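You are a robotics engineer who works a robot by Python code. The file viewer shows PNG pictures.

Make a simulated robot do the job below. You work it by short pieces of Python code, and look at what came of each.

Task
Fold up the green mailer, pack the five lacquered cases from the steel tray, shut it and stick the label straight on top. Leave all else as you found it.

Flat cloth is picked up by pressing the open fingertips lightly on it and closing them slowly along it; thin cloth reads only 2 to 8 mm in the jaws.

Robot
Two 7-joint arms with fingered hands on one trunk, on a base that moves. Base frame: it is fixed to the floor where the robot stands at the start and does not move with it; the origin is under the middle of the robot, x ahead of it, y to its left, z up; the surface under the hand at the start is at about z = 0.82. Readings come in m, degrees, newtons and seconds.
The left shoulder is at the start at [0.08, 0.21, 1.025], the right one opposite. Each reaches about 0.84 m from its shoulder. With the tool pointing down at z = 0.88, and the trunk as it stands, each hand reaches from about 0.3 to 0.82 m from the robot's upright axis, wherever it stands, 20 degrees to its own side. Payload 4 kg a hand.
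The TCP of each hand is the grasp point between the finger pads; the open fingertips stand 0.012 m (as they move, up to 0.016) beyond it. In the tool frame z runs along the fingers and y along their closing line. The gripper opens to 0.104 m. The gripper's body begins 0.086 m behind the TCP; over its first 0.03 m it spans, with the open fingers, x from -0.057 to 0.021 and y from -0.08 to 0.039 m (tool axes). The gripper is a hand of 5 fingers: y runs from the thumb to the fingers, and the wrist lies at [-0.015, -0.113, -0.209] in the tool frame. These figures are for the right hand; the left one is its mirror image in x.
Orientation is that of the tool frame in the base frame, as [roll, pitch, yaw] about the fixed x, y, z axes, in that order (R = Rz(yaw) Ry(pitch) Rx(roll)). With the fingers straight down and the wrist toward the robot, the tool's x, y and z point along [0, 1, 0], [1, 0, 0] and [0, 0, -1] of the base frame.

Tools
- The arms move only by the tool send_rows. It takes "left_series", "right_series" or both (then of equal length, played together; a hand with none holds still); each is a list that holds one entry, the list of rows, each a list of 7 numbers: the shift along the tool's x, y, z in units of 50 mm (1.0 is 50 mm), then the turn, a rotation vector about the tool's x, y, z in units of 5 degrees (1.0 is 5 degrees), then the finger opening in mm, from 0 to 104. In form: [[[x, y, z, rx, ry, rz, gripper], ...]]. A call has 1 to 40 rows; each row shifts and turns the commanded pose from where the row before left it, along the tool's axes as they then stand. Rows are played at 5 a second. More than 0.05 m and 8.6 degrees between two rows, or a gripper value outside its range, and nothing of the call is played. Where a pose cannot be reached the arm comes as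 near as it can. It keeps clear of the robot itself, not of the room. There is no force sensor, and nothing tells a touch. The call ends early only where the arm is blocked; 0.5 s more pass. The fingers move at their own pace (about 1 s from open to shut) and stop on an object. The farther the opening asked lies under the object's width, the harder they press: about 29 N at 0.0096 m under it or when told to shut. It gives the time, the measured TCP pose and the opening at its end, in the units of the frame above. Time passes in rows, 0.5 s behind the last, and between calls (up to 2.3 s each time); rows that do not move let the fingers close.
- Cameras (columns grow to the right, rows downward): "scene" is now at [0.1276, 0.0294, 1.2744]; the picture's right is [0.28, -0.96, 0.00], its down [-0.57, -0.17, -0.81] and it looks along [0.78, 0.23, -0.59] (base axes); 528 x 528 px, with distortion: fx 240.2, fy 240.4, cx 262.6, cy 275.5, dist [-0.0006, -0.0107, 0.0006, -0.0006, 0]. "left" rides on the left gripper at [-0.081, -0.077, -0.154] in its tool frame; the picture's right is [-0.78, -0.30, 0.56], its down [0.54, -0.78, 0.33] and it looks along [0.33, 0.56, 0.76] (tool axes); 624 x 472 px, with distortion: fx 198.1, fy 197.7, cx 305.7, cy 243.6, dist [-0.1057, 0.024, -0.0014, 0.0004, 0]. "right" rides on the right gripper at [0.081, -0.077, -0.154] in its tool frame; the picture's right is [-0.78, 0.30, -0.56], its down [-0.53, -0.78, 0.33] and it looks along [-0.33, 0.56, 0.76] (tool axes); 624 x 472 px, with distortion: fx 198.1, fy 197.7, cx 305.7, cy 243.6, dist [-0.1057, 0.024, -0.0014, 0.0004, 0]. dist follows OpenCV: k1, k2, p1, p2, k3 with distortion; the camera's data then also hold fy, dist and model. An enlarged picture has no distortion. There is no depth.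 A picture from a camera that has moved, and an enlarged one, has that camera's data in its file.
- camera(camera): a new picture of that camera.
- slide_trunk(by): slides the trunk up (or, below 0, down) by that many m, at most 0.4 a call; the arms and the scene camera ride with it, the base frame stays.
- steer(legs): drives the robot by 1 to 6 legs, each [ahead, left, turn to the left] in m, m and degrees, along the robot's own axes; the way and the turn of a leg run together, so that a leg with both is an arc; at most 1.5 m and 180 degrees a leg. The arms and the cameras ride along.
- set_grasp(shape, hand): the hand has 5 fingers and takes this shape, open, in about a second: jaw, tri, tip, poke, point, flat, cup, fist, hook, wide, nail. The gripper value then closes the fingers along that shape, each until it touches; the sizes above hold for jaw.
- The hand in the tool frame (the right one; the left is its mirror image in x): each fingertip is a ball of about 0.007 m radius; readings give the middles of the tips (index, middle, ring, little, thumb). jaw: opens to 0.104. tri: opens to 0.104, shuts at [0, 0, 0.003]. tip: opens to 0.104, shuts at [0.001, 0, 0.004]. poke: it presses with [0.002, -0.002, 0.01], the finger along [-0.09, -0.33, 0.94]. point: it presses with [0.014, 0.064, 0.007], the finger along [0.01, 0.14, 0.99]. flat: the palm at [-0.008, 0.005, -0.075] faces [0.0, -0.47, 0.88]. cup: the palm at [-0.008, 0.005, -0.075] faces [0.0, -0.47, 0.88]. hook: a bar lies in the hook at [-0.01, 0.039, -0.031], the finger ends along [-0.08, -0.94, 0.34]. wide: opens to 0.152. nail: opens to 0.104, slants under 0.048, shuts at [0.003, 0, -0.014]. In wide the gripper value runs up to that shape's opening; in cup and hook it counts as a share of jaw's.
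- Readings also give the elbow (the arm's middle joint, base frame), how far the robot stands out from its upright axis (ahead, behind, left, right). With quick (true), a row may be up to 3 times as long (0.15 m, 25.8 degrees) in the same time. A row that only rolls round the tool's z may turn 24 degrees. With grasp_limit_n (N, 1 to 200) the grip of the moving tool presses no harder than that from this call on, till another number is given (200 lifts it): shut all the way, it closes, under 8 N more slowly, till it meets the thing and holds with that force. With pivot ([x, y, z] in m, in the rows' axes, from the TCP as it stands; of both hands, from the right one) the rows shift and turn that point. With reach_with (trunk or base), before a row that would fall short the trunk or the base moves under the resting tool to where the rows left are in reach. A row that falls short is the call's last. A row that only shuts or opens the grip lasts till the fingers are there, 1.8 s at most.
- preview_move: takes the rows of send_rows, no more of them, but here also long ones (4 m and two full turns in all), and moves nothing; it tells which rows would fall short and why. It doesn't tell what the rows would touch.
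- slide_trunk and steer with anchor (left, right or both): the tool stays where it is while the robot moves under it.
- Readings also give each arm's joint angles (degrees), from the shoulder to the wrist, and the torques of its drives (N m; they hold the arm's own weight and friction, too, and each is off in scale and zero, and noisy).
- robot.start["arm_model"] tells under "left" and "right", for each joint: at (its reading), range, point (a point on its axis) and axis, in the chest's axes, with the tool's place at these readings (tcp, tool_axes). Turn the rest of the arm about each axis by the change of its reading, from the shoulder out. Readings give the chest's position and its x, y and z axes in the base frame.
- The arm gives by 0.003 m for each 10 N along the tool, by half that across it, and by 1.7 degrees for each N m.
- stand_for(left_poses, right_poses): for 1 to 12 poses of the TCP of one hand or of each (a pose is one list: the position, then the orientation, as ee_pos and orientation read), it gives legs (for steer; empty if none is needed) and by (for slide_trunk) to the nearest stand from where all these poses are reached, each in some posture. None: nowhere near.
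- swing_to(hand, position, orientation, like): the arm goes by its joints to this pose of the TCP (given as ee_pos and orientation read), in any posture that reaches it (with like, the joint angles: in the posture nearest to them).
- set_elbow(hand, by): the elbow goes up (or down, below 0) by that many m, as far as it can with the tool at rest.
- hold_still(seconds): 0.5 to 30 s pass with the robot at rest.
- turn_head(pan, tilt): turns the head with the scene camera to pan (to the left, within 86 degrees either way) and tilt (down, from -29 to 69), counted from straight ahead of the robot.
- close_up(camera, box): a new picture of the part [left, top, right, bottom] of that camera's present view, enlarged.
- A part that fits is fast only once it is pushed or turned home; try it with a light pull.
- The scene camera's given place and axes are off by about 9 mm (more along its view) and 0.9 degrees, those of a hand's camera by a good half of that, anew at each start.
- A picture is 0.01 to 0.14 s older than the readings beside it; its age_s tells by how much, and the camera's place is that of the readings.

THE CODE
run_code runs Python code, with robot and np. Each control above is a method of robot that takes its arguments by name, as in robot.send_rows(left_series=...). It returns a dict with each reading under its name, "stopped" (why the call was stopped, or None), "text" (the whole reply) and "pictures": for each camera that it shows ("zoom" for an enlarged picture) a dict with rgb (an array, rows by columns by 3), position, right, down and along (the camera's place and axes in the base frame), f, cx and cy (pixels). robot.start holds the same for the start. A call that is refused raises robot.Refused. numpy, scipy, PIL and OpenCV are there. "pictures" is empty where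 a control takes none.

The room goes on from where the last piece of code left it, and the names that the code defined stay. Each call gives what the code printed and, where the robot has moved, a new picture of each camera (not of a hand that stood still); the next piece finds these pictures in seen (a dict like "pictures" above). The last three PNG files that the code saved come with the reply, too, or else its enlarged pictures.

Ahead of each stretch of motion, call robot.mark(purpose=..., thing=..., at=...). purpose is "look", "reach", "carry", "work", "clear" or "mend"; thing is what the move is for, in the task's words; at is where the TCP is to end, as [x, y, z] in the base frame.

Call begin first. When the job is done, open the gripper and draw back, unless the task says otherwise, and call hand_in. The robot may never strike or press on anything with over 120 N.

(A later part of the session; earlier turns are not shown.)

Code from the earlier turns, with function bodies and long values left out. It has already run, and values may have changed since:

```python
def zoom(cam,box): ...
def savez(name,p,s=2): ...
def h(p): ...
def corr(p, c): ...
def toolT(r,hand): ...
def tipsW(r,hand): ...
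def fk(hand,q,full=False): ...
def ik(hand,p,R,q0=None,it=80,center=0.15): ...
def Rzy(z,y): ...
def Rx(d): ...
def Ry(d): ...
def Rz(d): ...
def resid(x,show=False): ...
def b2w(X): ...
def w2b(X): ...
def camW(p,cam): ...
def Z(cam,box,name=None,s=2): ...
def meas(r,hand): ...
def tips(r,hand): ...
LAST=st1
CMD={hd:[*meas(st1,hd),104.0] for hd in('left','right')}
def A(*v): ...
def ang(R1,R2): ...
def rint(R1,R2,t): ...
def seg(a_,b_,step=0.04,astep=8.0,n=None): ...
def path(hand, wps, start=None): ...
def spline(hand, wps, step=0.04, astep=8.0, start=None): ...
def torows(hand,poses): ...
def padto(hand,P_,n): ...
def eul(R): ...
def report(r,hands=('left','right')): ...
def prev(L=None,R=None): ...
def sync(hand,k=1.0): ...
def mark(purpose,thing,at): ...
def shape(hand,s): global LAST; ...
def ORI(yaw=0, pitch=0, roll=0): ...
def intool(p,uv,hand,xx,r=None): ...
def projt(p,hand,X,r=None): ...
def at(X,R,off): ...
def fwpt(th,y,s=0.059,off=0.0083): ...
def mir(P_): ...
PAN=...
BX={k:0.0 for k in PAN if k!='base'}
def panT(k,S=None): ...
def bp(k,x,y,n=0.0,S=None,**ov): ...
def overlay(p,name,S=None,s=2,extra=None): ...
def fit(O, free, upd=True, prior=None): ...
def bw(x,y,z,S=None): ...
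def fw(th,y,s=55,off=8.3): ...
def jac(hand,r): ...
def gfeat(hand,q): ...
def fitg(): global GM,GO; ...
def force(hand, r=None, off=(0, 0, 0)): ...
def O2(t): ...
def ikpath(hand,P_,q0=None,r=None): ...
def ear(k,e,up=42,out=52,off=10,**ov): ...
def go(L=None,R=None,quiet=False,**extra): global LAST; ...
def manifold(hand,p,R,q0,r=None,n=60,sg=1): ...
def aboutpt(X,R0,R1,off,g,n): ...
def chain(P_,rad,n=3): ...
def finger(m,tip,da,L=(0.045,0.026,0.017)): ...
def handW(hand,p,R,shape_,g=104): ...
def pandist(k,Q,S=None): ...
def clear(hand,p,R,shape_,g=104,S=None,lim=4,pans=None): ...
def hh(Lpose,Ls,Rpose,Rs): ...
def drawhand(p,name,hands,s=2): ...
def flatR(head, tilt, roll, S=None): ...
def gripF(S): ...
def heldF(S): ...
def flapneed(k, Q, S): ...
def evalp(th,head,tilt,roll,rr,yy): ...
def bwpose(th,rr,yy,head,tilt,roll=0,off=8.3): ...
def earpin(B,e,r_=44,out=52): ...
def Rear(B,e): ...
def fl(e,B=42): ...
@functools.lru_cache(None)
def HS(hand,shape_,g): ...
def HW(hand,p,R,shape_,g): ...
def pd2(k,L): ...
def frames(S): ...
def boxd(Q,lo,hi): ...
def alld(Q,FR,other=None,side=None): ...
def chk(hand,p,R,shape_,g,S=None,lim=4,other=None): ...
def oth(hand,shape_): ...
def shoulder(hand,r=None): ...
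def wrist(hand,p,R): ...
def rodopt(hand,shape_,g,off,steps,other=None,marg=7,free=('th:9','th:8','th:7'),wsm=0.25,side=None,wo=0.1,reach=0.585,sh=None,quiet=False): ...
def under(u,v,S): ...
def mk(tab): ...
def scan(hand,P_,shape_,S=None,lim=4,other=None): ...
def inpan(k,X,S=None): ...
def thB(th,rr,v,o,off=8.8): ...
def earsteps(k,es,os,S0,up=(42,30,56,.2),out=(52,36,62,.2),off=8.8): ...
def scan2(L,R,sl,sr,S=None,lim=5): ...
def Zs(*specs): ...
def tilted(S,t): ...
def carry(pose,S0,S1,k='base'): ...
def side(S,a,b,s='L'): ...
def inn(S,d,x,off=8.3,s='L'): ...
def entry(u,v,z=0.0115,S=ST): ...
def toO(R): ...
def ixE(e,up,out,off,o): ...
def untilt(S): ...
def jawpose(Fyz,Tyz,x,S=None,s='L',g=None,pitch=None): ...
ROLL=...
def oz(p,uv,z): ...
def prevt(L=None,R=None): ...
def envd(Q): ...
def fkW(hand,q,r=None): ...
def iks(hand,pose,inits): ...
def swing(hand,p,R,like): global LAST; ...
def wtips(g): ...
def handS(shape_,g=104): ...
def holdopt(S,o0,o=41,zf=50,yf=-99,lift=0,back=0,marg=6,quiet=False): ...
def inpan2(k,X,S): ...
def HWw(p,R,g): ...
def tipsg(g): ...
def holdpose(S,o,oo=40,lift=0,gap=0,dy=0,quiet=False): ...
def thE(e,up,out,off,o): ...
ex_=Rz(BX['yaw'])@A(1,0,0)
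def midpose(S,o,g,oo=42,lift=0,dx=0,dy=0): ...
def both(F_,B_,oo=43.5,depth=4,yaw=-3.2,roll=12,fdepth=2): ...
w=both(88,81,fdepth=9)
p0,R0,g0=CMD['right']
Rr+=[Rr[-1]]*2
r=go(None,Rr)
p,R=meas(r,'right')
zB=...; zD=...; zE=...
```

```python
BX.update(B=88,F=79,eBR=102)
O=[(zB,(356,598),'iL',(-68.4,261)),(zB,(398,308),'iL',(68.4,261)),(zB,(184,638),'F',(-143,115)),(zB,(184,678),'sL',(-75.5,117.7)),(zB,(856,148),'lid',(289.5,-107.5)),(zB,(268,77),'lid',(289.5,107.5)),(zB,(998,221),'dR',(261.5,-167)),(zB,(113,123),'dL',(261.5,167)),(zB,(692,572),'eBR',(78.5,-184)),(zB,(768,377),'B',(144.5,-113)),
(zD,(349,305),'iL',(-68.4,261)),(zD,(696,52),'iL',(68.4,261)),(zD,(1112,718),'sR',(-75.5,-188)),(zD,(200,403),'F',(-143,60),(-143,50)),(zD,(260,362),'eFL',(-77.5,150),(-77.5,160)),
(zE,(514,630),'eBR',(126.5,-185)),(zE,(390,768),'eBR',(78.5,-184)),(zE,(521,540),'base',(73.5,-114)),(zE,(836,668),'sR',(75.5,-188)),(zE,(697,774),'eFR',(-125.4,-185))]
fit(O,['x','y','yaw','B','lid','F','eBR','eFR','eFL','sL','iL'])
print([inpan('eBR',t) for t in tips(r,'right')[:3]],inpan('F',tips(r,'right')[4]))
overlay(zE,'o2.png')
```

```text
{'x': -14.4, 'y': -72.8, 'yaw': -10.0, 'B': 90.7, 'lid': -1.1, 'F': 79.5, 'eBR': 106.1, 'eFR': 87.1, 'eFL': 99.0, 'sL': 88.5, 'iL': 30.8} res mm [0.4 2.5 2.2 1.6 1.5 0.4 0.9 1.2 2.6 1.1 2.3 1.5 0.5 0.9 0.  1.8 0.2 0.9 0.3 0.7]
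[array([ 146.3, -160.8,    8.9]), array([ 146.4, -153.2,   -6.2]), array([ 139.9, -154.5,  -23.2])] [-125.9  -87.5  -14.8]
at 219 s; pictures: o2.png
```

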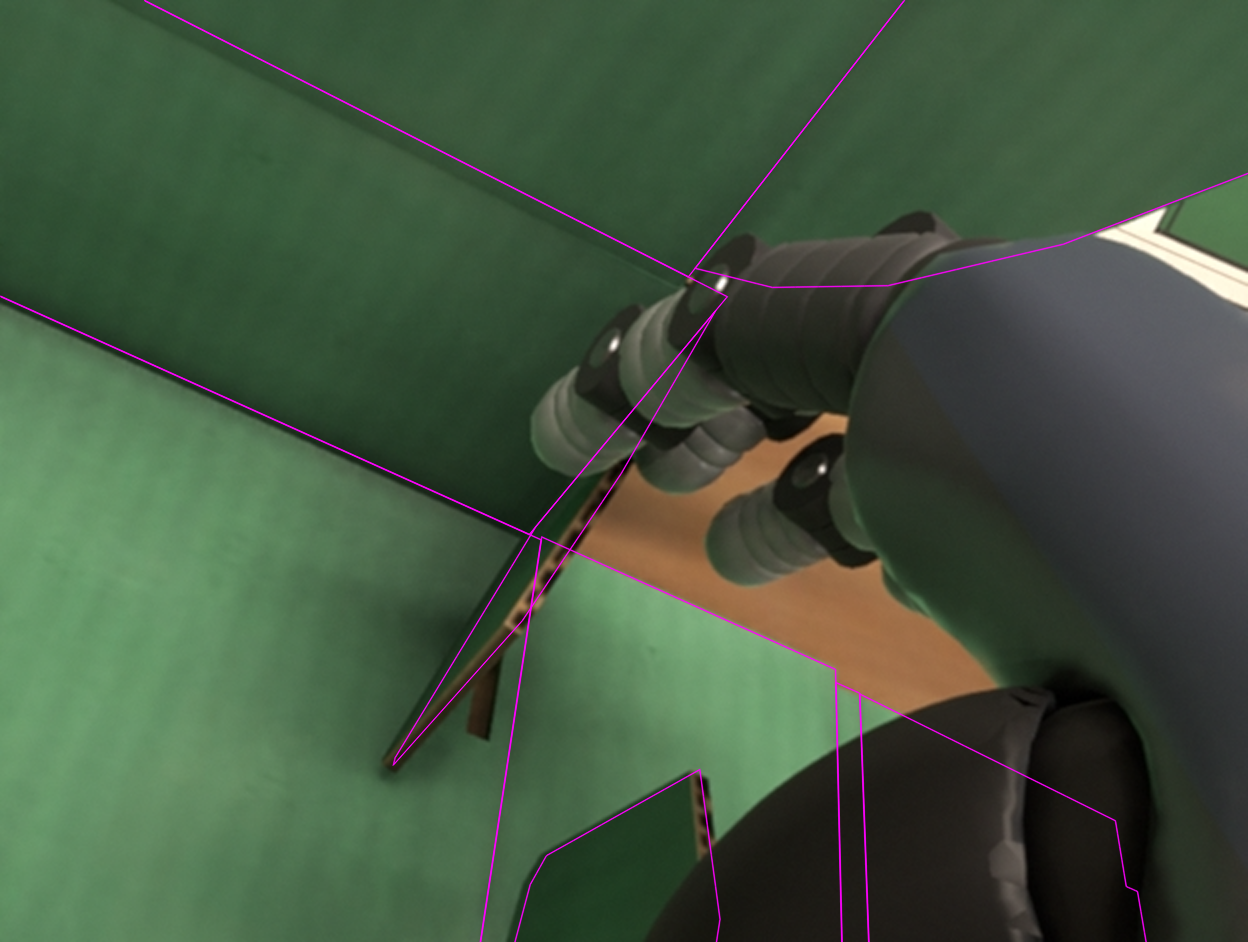

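```python
import inspect
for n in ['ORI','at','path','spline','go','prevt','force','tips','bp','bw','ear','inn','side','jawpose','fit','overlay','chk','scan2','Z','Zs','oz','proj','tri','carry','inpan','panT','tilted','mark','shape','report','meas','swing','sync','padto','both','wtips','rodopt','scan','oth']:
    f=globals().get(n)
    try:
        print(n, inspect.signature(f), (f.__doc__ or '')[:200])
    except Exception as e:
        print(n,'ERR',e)
print(BX)
print(ROLL)
print(CMD)
r=robot.camera(camera='scene')
from PIL import Image
Image.fromarray(r['pictures']['scene']['rgb']).resize((1056,1056),Image.LANCZOS).save('s.png')
r=robot.camera(camera='left'); Image.fromarray(r['pictures']['left']['rgb']).resize((1248,944),Image.LANCZOS).save('l.png')
r=robot.camera(camera='right'); Image.fromarray(r['pictures']['right']['rgb']).resize((1248,944),Image.LANCZOS).save('r.png')
```

```text
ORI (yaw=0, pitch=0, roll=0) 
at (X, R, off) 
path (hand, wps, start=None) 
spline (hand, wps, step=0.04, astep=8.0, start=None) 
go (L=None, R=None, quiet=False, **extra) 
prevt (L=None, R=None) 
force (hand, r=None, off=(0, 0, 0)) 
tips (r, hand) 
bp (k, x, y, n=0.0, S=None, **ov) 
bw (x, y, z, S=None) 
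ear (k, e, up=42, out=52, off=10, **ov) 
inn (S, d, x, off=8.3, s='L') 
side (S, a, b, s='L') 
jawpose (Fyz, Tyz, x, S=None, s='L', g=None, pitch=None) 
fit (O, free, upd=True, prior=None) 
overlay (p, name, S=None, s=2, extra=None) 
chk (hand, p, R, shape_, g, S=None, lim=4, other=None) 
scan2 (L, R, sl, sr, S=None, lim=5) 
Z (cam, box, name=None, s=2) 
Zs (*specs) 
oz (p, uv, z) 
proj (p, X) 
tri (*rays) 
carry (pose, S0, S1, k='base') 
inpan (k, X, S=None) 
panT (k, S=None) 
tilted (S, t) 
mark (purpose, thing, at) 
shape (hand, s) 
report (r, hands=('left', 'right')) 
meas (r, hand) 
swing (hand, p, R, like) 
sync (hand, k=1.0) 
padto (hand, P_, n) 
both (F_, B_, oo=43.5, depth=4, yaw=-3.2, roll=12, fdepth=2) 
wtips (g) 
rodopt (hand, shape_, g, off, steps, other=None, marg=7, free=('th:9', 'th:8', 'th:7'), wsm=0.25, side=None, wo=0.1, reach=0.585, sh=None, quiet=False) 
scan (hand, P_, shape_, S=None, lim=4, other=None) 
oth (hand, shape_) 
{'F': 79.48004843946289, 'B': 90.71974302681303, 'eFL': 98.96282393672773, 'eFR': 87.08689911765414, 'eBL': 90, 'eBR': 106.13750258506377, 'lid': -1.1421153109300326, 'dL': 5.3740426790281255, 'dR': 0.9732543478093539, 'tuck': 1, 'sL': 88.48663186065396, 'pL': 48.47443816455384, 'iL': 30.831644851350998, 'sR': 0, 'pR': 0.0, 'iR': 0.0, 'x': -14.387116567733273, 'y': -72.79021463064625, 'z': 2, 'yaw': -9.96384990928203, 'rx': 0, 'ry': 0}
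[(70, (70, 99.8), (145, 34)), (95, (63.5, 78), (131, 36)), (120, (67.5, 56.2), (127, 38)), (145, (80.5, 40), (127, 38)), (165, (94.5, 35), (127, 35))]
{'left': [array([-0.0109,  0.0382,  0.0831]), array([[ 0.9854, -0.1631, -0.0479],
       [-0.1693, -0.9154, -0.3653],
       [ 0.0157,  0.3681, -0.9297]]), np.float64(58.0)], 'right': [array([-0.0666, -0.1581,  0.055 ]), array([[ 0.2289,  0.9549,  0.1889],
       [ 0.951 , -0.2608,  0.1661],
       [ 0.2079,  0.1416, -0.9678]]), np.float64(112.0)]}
at 219 s; pictures: s.png, l.png, r.png
```

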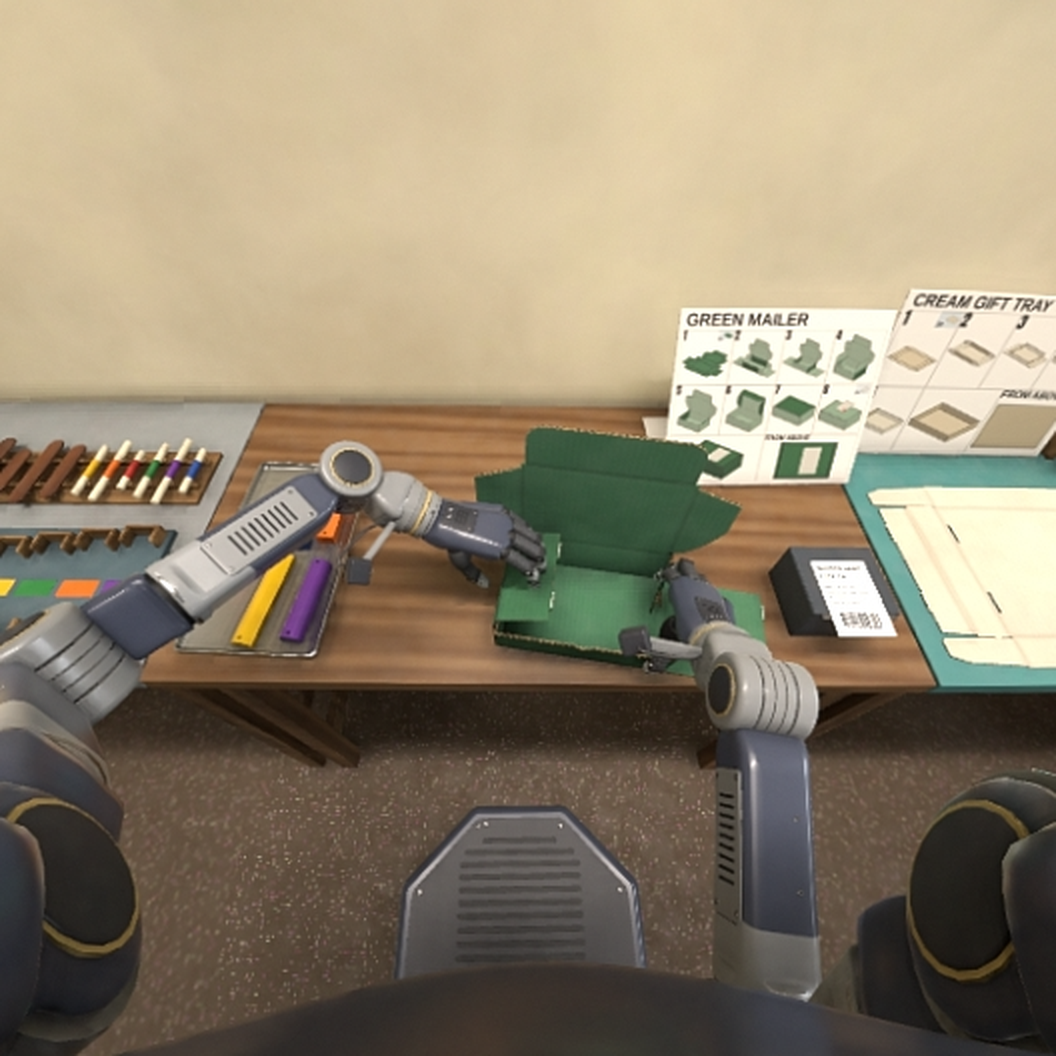

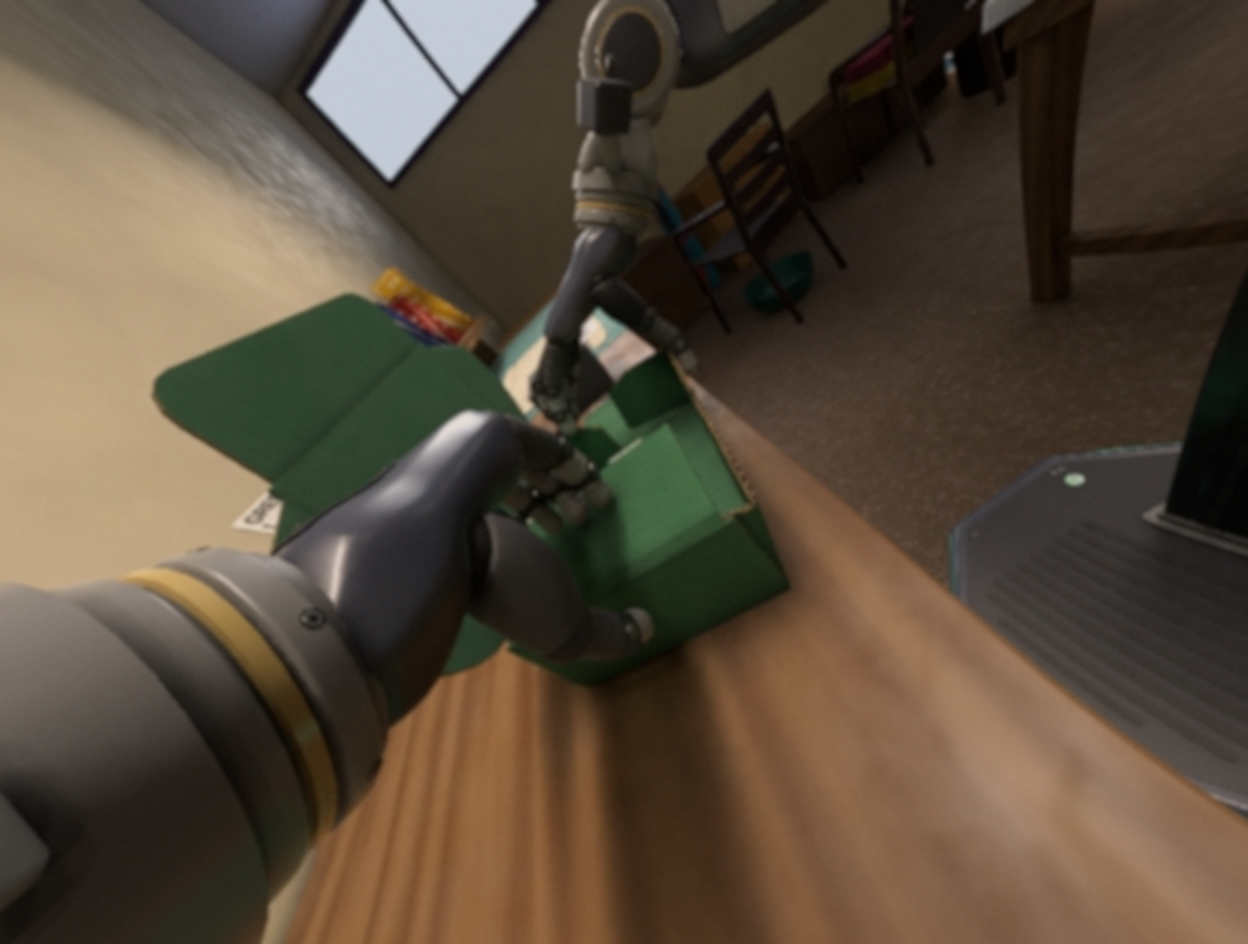

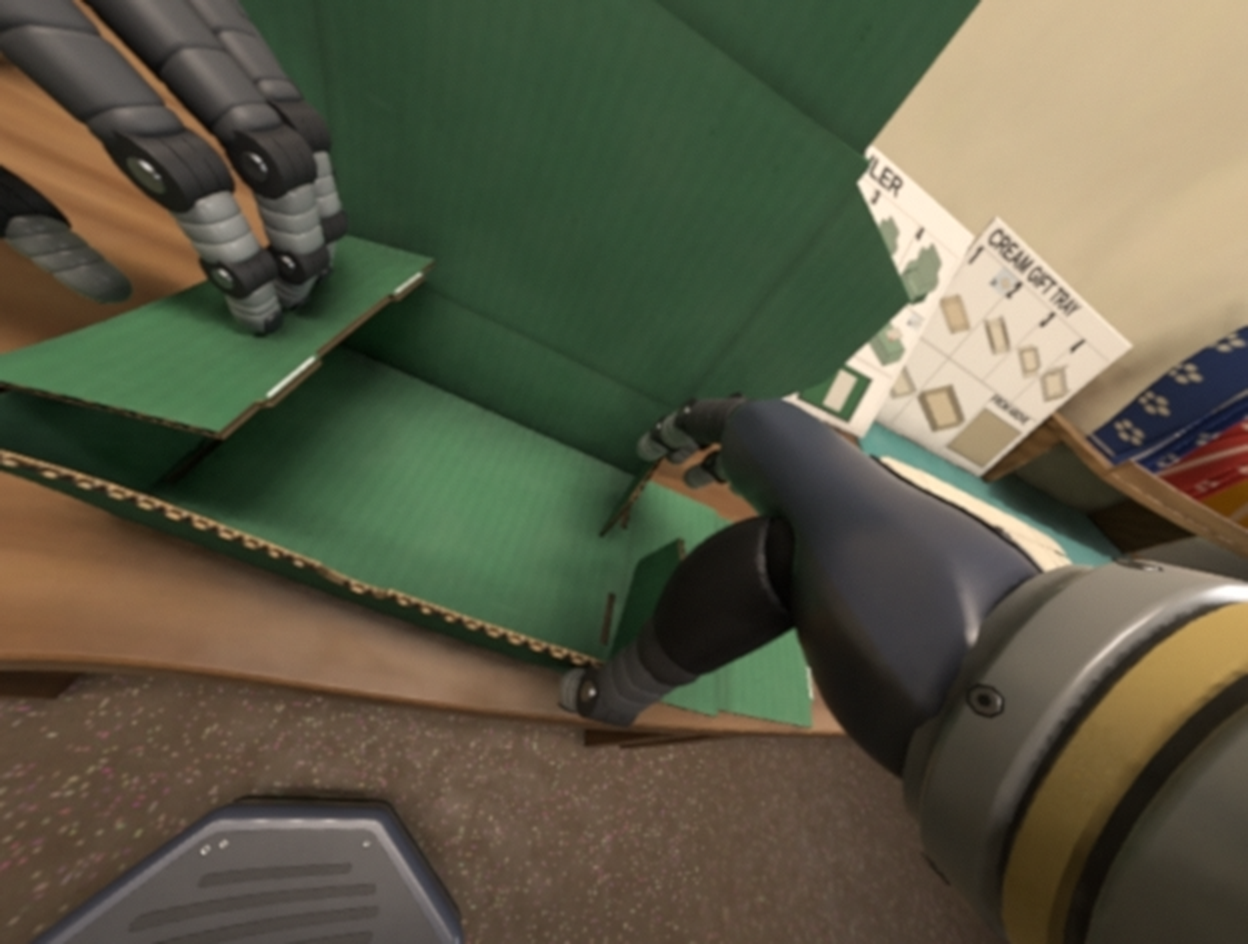

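```python
import dis
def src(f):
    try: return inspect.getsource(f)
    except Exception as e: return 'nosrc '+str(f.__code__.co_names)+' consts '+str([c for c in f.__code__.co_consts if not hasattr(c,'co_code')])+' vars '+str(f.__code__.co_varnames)
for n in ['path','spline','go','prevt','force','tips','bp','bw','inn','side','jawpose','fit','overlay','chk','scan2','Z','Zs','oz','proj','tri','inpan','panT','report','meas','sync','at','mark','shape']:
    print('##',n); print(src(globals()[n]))
print(PAN)
print(LAST.keys())
```

```text
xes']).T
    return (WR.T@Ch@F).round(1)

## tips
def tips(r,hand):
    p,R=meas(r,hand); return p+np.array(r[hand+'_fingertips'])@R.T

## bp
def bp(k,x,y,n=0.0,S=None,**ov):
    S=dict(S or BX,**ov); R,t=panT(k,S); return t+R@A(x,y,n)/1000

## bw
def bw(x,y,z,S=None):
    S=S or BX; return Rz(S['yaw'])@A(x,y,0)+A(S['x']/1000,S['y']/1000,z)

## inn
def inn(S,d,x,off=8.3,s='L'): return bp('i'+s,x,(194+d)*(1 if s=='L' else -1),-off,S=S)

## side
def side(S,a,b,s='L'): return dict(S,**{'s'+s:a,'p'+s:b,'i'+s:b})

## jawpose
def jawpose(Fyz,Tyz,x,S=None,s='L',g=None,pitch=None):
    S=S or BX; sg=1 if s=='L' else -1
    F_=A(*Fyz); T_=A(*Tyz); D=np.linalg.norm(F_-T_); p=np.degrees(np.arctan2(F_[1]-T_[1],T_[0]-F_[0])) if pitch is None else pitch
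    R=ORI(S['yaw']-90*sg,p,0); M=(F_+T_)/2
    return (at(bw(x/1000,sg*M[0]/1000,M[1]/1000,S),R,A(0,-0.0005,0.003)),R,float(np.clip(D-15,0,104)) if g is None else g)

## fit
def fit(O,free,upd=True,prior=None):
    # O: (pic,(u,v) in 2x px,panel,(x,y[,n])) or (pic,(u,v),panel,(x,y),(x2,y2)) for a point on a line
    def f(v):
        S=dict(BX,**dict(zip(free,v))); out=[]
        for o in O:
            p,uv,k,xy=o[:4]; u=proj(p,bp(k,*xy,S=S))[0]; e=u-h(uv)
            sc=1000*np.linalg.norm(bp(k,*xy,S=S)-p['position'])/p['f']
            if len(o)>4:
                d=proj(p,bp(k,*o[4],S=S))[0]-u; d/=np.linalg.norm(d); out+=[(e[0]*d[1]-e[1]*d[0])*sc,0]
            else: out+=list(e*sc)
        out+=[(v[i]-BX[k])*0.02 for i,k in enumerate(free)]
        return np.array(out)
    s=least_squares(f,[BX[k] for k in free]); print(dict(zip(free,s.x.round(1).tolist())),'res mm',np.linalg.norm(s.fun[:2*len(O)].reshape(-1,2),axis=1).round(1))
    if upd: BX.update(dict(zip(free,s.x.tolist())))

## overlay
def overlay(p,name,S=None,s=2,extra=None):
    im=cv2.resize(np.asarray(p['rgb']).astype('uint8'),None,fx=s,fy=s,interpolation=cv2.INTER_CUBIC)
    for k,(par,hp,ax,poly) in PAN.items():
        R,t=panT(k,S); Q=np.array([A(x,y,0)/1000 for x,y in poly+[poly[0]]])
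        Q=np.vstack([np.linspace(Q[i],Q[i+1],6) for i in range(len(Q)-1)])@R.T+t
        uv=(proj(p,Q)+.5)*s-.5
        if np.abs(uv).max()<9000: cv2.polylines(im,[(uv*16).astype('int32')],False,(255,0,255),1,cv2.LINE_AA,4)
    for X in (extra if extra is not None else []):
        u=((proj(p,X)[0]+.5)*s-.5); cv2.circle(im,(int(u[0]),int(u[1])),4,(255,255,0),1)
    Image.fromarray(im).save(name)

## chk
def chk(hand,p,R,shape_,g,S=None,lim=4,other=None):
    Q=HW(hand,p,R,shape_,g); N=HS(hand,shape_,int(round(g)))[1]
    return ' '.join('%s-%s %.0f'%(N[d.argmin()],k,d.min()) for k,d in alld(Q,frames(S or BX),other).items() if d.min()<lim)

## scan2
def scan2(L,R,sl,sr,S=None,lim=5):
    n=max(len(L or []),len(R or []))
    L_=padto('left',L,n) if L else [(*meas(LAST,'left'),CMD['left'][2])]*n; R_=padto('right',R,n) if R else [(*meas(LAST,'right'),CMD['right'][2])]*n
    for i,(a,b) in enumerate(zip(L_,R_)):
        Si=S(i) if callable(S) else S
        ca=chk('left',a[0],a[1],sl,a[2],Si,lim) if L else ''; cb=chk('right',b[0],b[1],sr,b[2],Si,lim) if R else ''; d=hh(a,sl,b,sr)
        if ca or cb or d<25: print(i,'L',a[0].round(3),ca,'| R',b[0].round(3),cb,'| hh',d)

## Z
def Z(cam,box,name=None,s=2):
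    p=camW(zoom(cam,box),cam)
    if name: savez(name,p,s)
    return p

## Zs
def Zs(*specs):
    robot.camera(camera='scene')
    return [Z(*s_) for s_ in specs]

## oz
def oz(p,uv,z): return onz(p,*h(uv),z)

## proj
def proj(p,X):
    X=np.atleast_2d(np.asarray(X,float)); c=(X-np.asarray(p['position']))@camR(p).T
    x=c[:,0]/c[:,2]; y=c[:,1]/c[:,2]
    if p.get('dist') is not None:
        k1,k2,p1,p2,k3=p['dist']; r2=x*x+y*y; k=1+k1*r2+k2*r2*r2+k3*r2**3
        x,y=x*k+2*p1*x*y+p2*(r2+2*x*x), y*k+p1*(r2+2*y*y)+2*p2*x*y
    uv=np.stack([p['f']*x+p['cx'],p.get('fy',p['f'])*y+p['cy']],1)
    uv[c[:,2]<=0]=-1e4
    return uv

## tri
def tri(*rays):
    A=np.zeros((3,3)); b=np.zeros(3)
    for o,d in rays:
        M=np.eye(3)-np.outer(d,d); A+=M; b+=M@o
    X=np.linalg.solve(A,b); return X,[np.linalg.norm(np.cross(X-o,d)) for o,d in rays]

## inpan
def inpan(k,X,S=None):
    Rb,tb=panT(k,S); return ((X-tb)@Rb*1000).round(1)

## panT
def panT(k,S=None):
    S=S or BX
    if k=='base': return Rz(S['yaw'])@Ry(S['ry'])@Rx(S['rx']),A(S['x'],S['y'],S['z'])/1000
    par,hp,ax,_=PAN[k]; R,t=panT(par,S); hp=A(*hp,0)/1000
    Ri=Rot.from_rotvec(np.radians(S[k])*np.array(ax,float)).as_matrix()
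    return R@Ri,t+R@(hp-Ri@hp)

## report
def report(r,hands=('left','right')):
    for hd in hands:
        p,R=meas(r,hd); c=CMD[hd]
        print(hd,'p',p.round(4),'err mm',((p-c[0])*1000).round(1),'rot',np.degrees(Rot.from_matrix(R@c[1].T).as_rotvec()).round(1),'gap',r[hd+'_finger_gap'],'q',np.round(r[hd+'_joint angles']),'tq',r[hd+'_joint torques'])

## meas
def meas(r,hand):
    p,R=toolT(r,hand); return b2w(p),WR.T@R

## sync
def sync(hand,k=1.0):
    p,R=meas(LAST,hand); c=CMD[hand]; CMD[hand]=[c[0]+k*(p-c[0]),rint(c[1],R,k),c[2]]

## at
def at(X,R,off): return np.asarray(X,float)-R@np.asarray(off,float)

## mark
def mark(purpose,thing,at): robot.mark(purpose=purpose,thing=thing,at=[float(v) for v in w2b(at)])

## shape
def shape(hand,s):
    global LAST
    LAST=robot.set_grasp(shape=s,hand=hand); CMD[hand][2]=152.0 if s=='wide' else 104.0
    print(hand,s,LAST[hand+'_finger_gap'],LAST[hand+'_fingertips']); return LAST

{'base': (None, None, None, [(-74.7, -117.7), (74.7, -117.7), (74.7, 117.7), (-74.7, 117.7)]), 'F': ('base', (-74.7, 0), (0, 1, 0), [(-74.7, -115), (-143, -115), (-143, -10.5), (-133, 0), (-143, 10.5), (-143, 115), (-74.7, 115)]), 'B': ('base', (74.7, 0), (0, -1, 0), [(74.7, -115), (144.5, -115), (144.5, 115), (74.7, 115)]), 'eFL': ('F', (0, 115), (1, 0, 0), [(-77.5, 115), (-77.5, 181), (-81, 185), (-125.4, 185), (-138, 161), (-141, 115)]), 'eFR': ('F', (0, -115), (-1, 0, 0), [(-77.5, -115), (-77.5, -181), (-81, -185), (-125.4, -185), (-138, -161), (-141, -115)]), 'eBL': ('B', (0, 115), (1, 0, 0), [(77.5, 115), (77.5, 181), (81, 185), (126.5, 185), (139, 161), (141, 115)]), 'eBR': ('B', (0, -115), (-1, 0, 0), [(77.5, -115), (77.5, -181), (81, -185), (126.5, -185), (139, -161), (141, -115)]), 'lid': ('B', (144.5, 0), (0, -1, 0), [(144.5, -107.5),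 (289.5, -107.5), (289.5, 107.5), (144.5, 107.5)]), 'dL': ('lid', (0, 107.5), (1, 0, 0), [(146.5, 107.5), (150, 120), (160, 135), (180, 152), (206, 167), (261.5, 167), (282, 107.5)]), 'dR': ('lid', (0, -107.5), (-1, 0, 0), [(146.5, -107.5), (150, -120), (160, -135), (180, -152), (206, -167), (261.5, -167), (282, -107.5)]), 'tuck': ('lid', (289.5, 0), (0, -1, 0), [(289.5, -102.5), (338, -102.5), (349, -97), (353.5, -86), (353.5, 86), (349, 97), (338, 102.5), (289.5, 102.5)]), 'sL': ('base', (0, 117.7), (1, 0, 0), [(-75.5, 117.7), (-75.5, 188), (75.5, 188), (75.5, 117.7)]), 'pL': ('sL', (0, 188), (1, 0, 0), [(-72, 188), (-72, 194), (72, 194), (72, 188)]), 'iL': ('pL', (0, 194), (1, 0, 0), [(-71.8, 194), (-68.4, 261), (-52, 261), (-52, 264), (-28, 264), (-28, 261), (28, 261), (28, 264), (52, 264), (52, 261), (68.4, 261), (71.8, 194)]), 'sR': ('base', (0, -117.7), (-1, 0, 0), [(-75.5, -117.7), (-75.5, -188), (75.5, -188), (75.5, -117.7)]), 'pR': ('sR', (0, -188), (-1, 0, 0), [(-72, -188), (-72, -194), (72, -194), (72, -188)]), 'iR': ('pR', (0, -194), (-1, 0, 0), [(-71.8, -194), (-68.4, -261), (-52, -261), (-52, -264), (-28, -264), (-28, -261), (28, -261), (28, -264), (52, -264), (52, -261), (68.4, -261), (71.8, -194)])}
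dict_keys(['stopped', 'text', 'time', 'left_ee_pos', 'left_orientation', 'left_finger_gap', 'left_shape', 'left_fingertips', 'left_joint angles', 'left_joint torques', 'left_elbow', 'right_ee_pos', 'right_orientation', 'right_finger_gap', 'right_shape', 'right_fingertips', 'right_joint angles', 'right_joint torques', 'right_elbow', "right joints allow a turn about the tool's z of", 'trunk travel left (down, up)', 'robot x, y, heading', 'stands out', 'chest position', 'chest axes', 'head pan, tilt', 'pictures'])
at 219 s; pictures: none, as the robot has not moved
```

```python
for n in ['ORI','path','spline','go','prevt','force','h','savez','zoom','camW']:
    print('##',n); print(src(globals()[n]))
zr=Z('right',(250,170,390,310),'zr.png')
zs=Z('scene',(230,250,380,350),'zs.png')
zl=Z('left',(250,160,400,310),'zl.png')
report(LAST)
print(inpan('base',tips(LAST,'right')))
```

```text
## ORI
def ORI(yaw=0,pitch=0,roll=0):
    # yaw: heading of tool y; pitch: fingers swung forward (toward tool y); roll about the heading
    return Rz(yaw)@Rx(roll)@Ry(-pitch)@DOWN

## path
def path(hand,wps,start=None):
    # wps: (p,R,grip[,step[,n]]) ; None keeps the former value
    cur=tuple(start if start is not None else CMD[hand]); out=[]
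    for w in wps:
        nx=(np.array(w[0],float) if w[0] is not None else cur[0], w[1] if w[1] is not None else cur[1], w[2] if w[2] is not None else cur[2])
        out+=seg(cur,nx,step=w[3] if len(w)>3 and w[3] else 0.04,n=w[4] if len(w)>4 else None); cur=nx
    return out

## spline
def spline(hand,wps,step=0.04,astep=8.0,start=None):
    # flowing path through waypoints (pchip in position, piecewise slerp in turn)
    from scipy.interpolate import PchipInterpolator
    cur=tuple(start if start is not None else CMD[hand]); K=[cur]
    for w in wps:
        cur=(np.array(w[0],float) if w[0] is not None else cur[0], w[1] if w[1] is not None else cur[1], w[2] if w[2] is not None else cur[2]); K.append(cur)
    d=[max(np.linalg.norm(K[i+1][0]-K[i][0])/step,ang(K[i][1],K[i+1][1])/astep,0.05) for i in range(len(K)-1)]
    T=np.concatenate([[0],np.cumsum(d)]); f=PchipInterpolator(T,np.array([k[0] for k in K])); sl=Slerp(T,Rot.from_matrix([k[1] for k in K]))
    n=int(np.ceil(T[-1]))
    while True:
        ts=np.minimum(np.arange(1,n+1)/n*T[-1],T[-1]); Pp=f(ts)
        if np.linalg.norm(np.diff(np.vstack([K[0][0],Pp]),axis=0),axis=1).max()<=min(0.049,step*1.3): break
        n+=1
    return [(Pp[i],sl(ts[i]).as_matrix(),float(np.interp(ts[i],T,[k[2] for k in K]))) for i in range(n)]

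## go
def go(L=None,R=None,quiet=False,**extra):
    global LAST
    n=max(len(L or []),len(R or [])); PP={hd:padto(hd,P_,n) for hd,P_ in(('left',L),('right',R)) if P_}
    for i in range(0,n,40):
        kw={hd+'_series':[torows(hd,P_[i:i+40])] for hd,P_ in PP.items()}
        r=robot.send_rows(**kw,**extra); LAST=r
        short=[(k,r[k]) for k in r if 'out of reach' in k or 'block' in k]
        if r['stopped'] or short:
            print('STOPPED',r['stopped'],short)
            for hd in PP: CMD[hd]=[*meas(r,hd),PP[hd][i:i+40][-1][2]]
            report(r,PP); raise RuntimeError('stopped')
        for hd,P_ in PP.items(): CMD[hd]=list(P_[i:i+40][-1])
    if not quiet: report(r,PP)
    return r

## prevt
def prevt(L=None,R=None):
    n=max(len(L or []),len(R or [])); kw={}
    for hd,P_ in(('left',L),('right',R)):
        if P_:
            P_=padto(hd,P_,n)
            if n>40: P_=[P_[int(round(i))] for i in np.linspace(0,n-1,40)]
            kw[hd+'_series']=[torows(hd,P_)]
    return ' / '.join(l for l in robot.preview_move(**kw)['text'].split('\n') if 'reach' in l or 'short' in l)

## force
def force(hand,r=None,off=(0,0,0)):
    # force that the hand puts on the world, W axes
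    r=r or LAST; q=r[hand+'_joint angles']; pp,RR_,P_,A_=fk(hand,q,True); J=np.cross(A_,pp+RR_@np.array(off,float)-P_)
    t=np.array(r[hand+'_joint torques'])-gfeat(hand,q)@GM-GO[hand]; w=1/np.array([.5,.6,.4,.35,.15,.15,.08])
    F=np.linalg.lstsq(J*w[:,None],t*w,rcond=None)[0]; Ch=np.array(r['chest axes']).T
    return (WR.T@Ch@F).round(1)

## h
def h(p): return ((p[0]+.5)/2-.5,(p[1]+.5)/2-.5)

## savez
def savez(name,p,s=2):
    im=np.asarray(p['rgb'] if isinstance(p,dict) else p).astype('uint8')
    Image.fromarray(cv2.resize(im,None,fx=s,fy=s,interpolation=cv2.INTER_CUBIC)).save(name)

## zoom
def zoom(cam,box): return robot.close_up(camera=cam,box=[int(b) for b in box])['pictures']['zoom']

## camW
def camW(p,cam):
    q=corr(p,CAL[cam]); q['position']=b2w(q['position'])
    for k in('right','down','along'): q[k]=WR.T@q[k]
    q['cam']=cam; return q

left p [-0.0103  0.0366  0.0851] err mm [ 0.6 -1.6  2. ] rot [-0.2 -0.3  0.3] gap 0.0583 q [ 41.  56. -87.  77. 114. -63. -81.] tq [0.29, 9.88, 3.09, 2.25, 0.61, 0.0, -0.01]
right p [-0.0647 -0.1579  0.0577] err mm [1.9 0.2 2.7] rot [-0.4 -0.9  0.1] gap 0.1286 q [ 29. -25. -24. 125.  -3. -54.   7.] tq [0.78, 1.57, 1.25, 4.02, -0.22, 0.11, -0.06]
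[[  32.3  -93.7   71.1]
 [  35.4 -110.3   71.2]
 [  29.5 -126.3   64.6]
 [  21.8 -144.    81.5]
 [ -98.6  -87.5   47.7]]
at 219 s; pictures: zr.png, zs.png, zl.png
```

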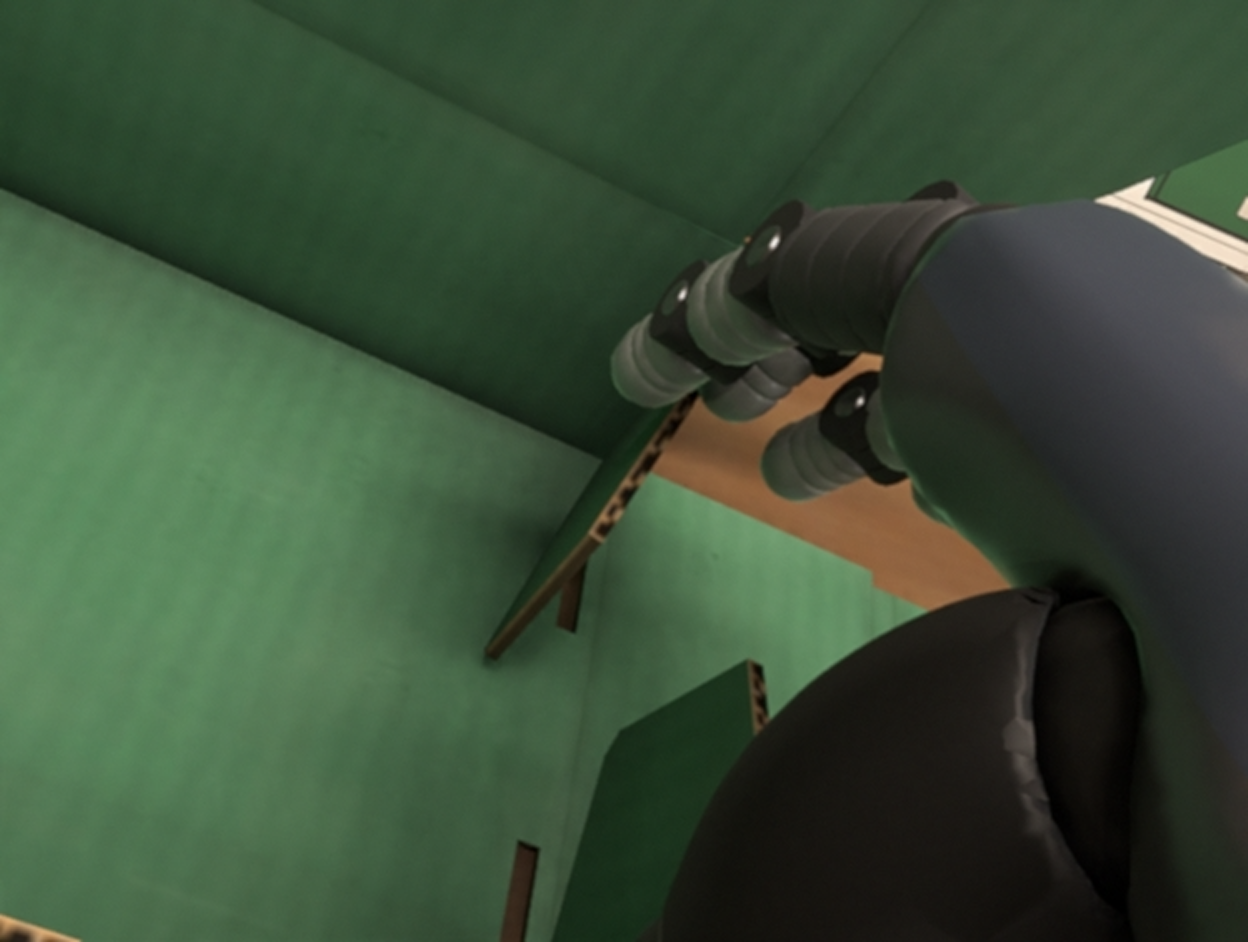

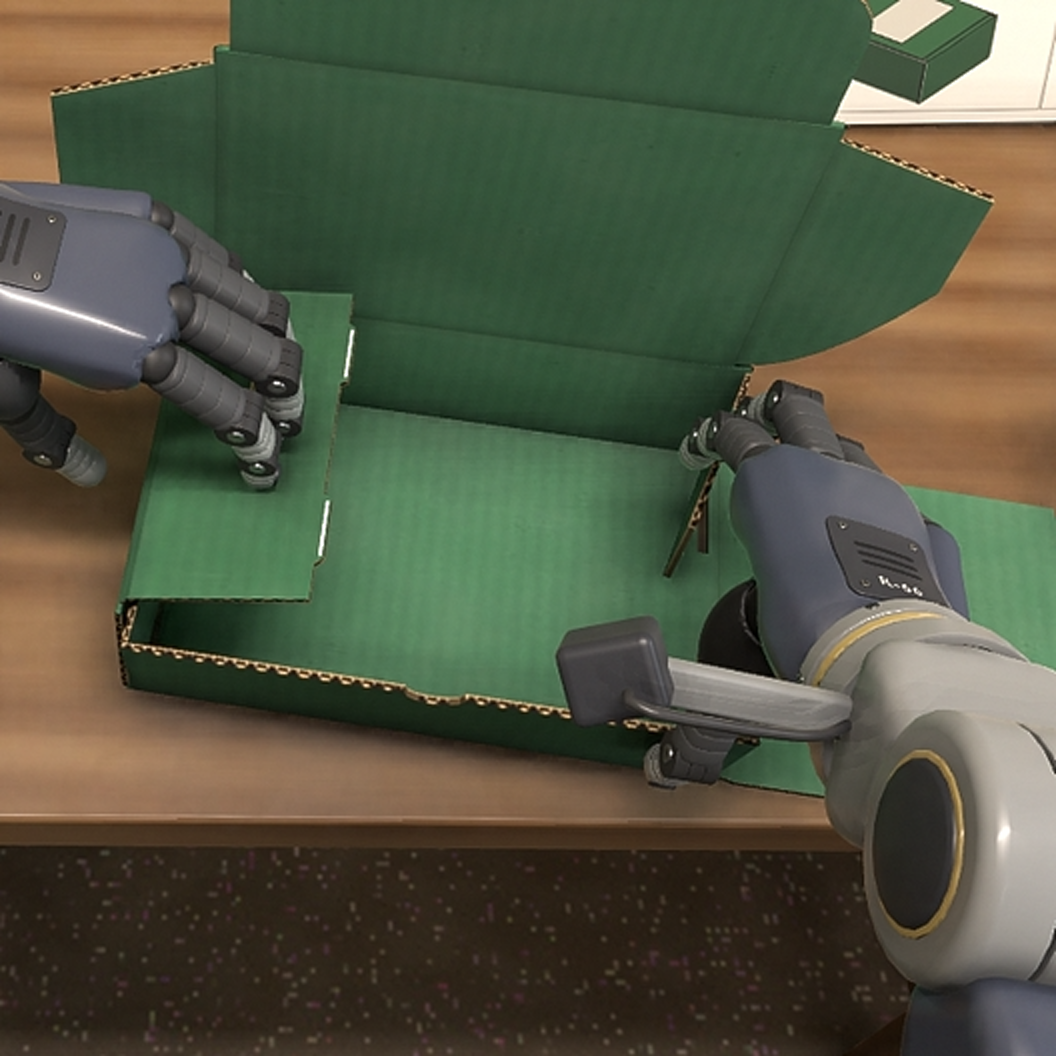

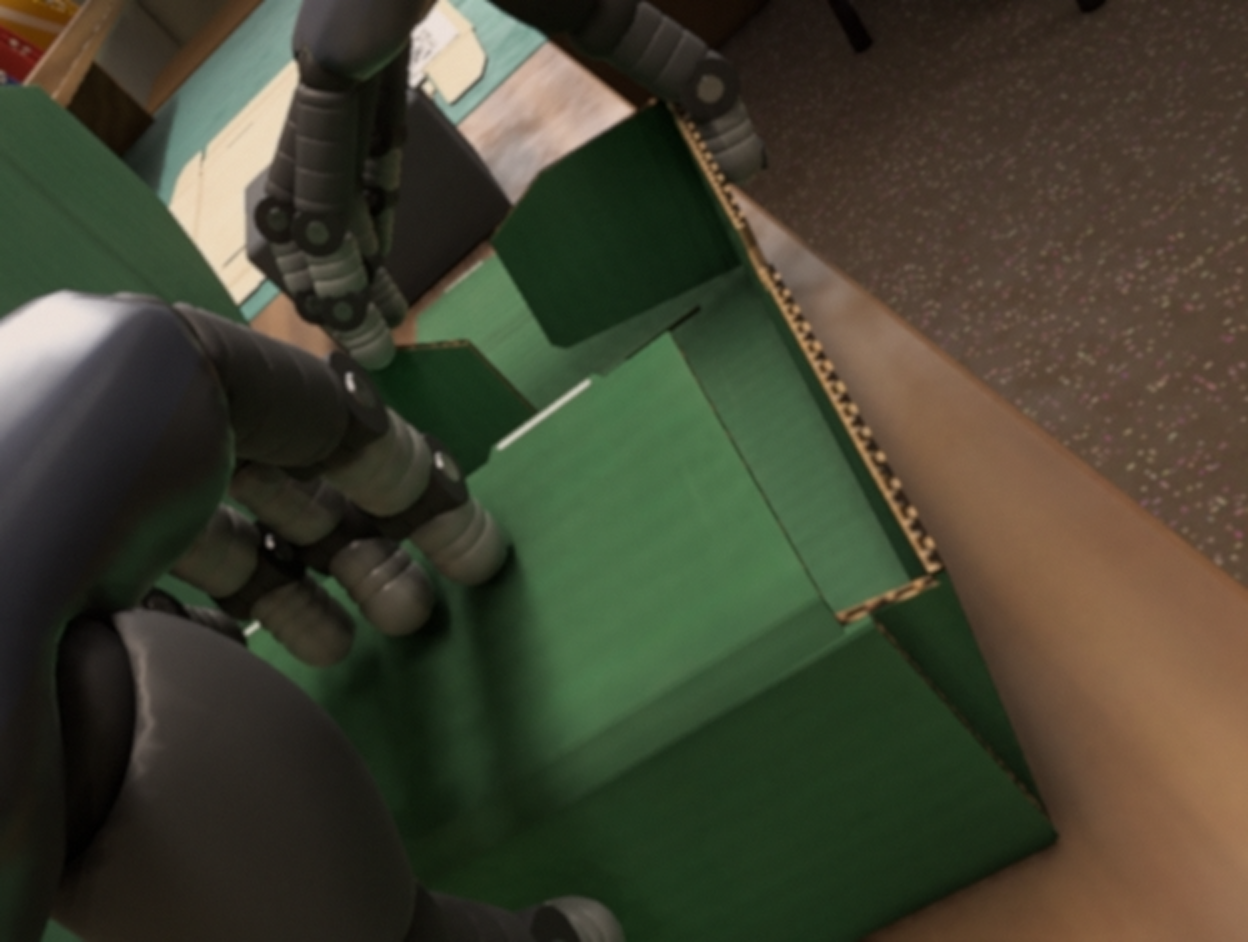

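```python
r=robot.camera(camera='right'); print([k for k in r.keys()]); print(r['text'][:1500])
overlay(zs,'o1.png'); overlay(zl,'o2.png'); overlay(zr,'o3.png',extra=tips(LAST,'right'))
```

```text
['stopped', 'text', 'taken', 'pictures']
taken
at 219 s; pictures: o1.png, o2.png, o3.png
```

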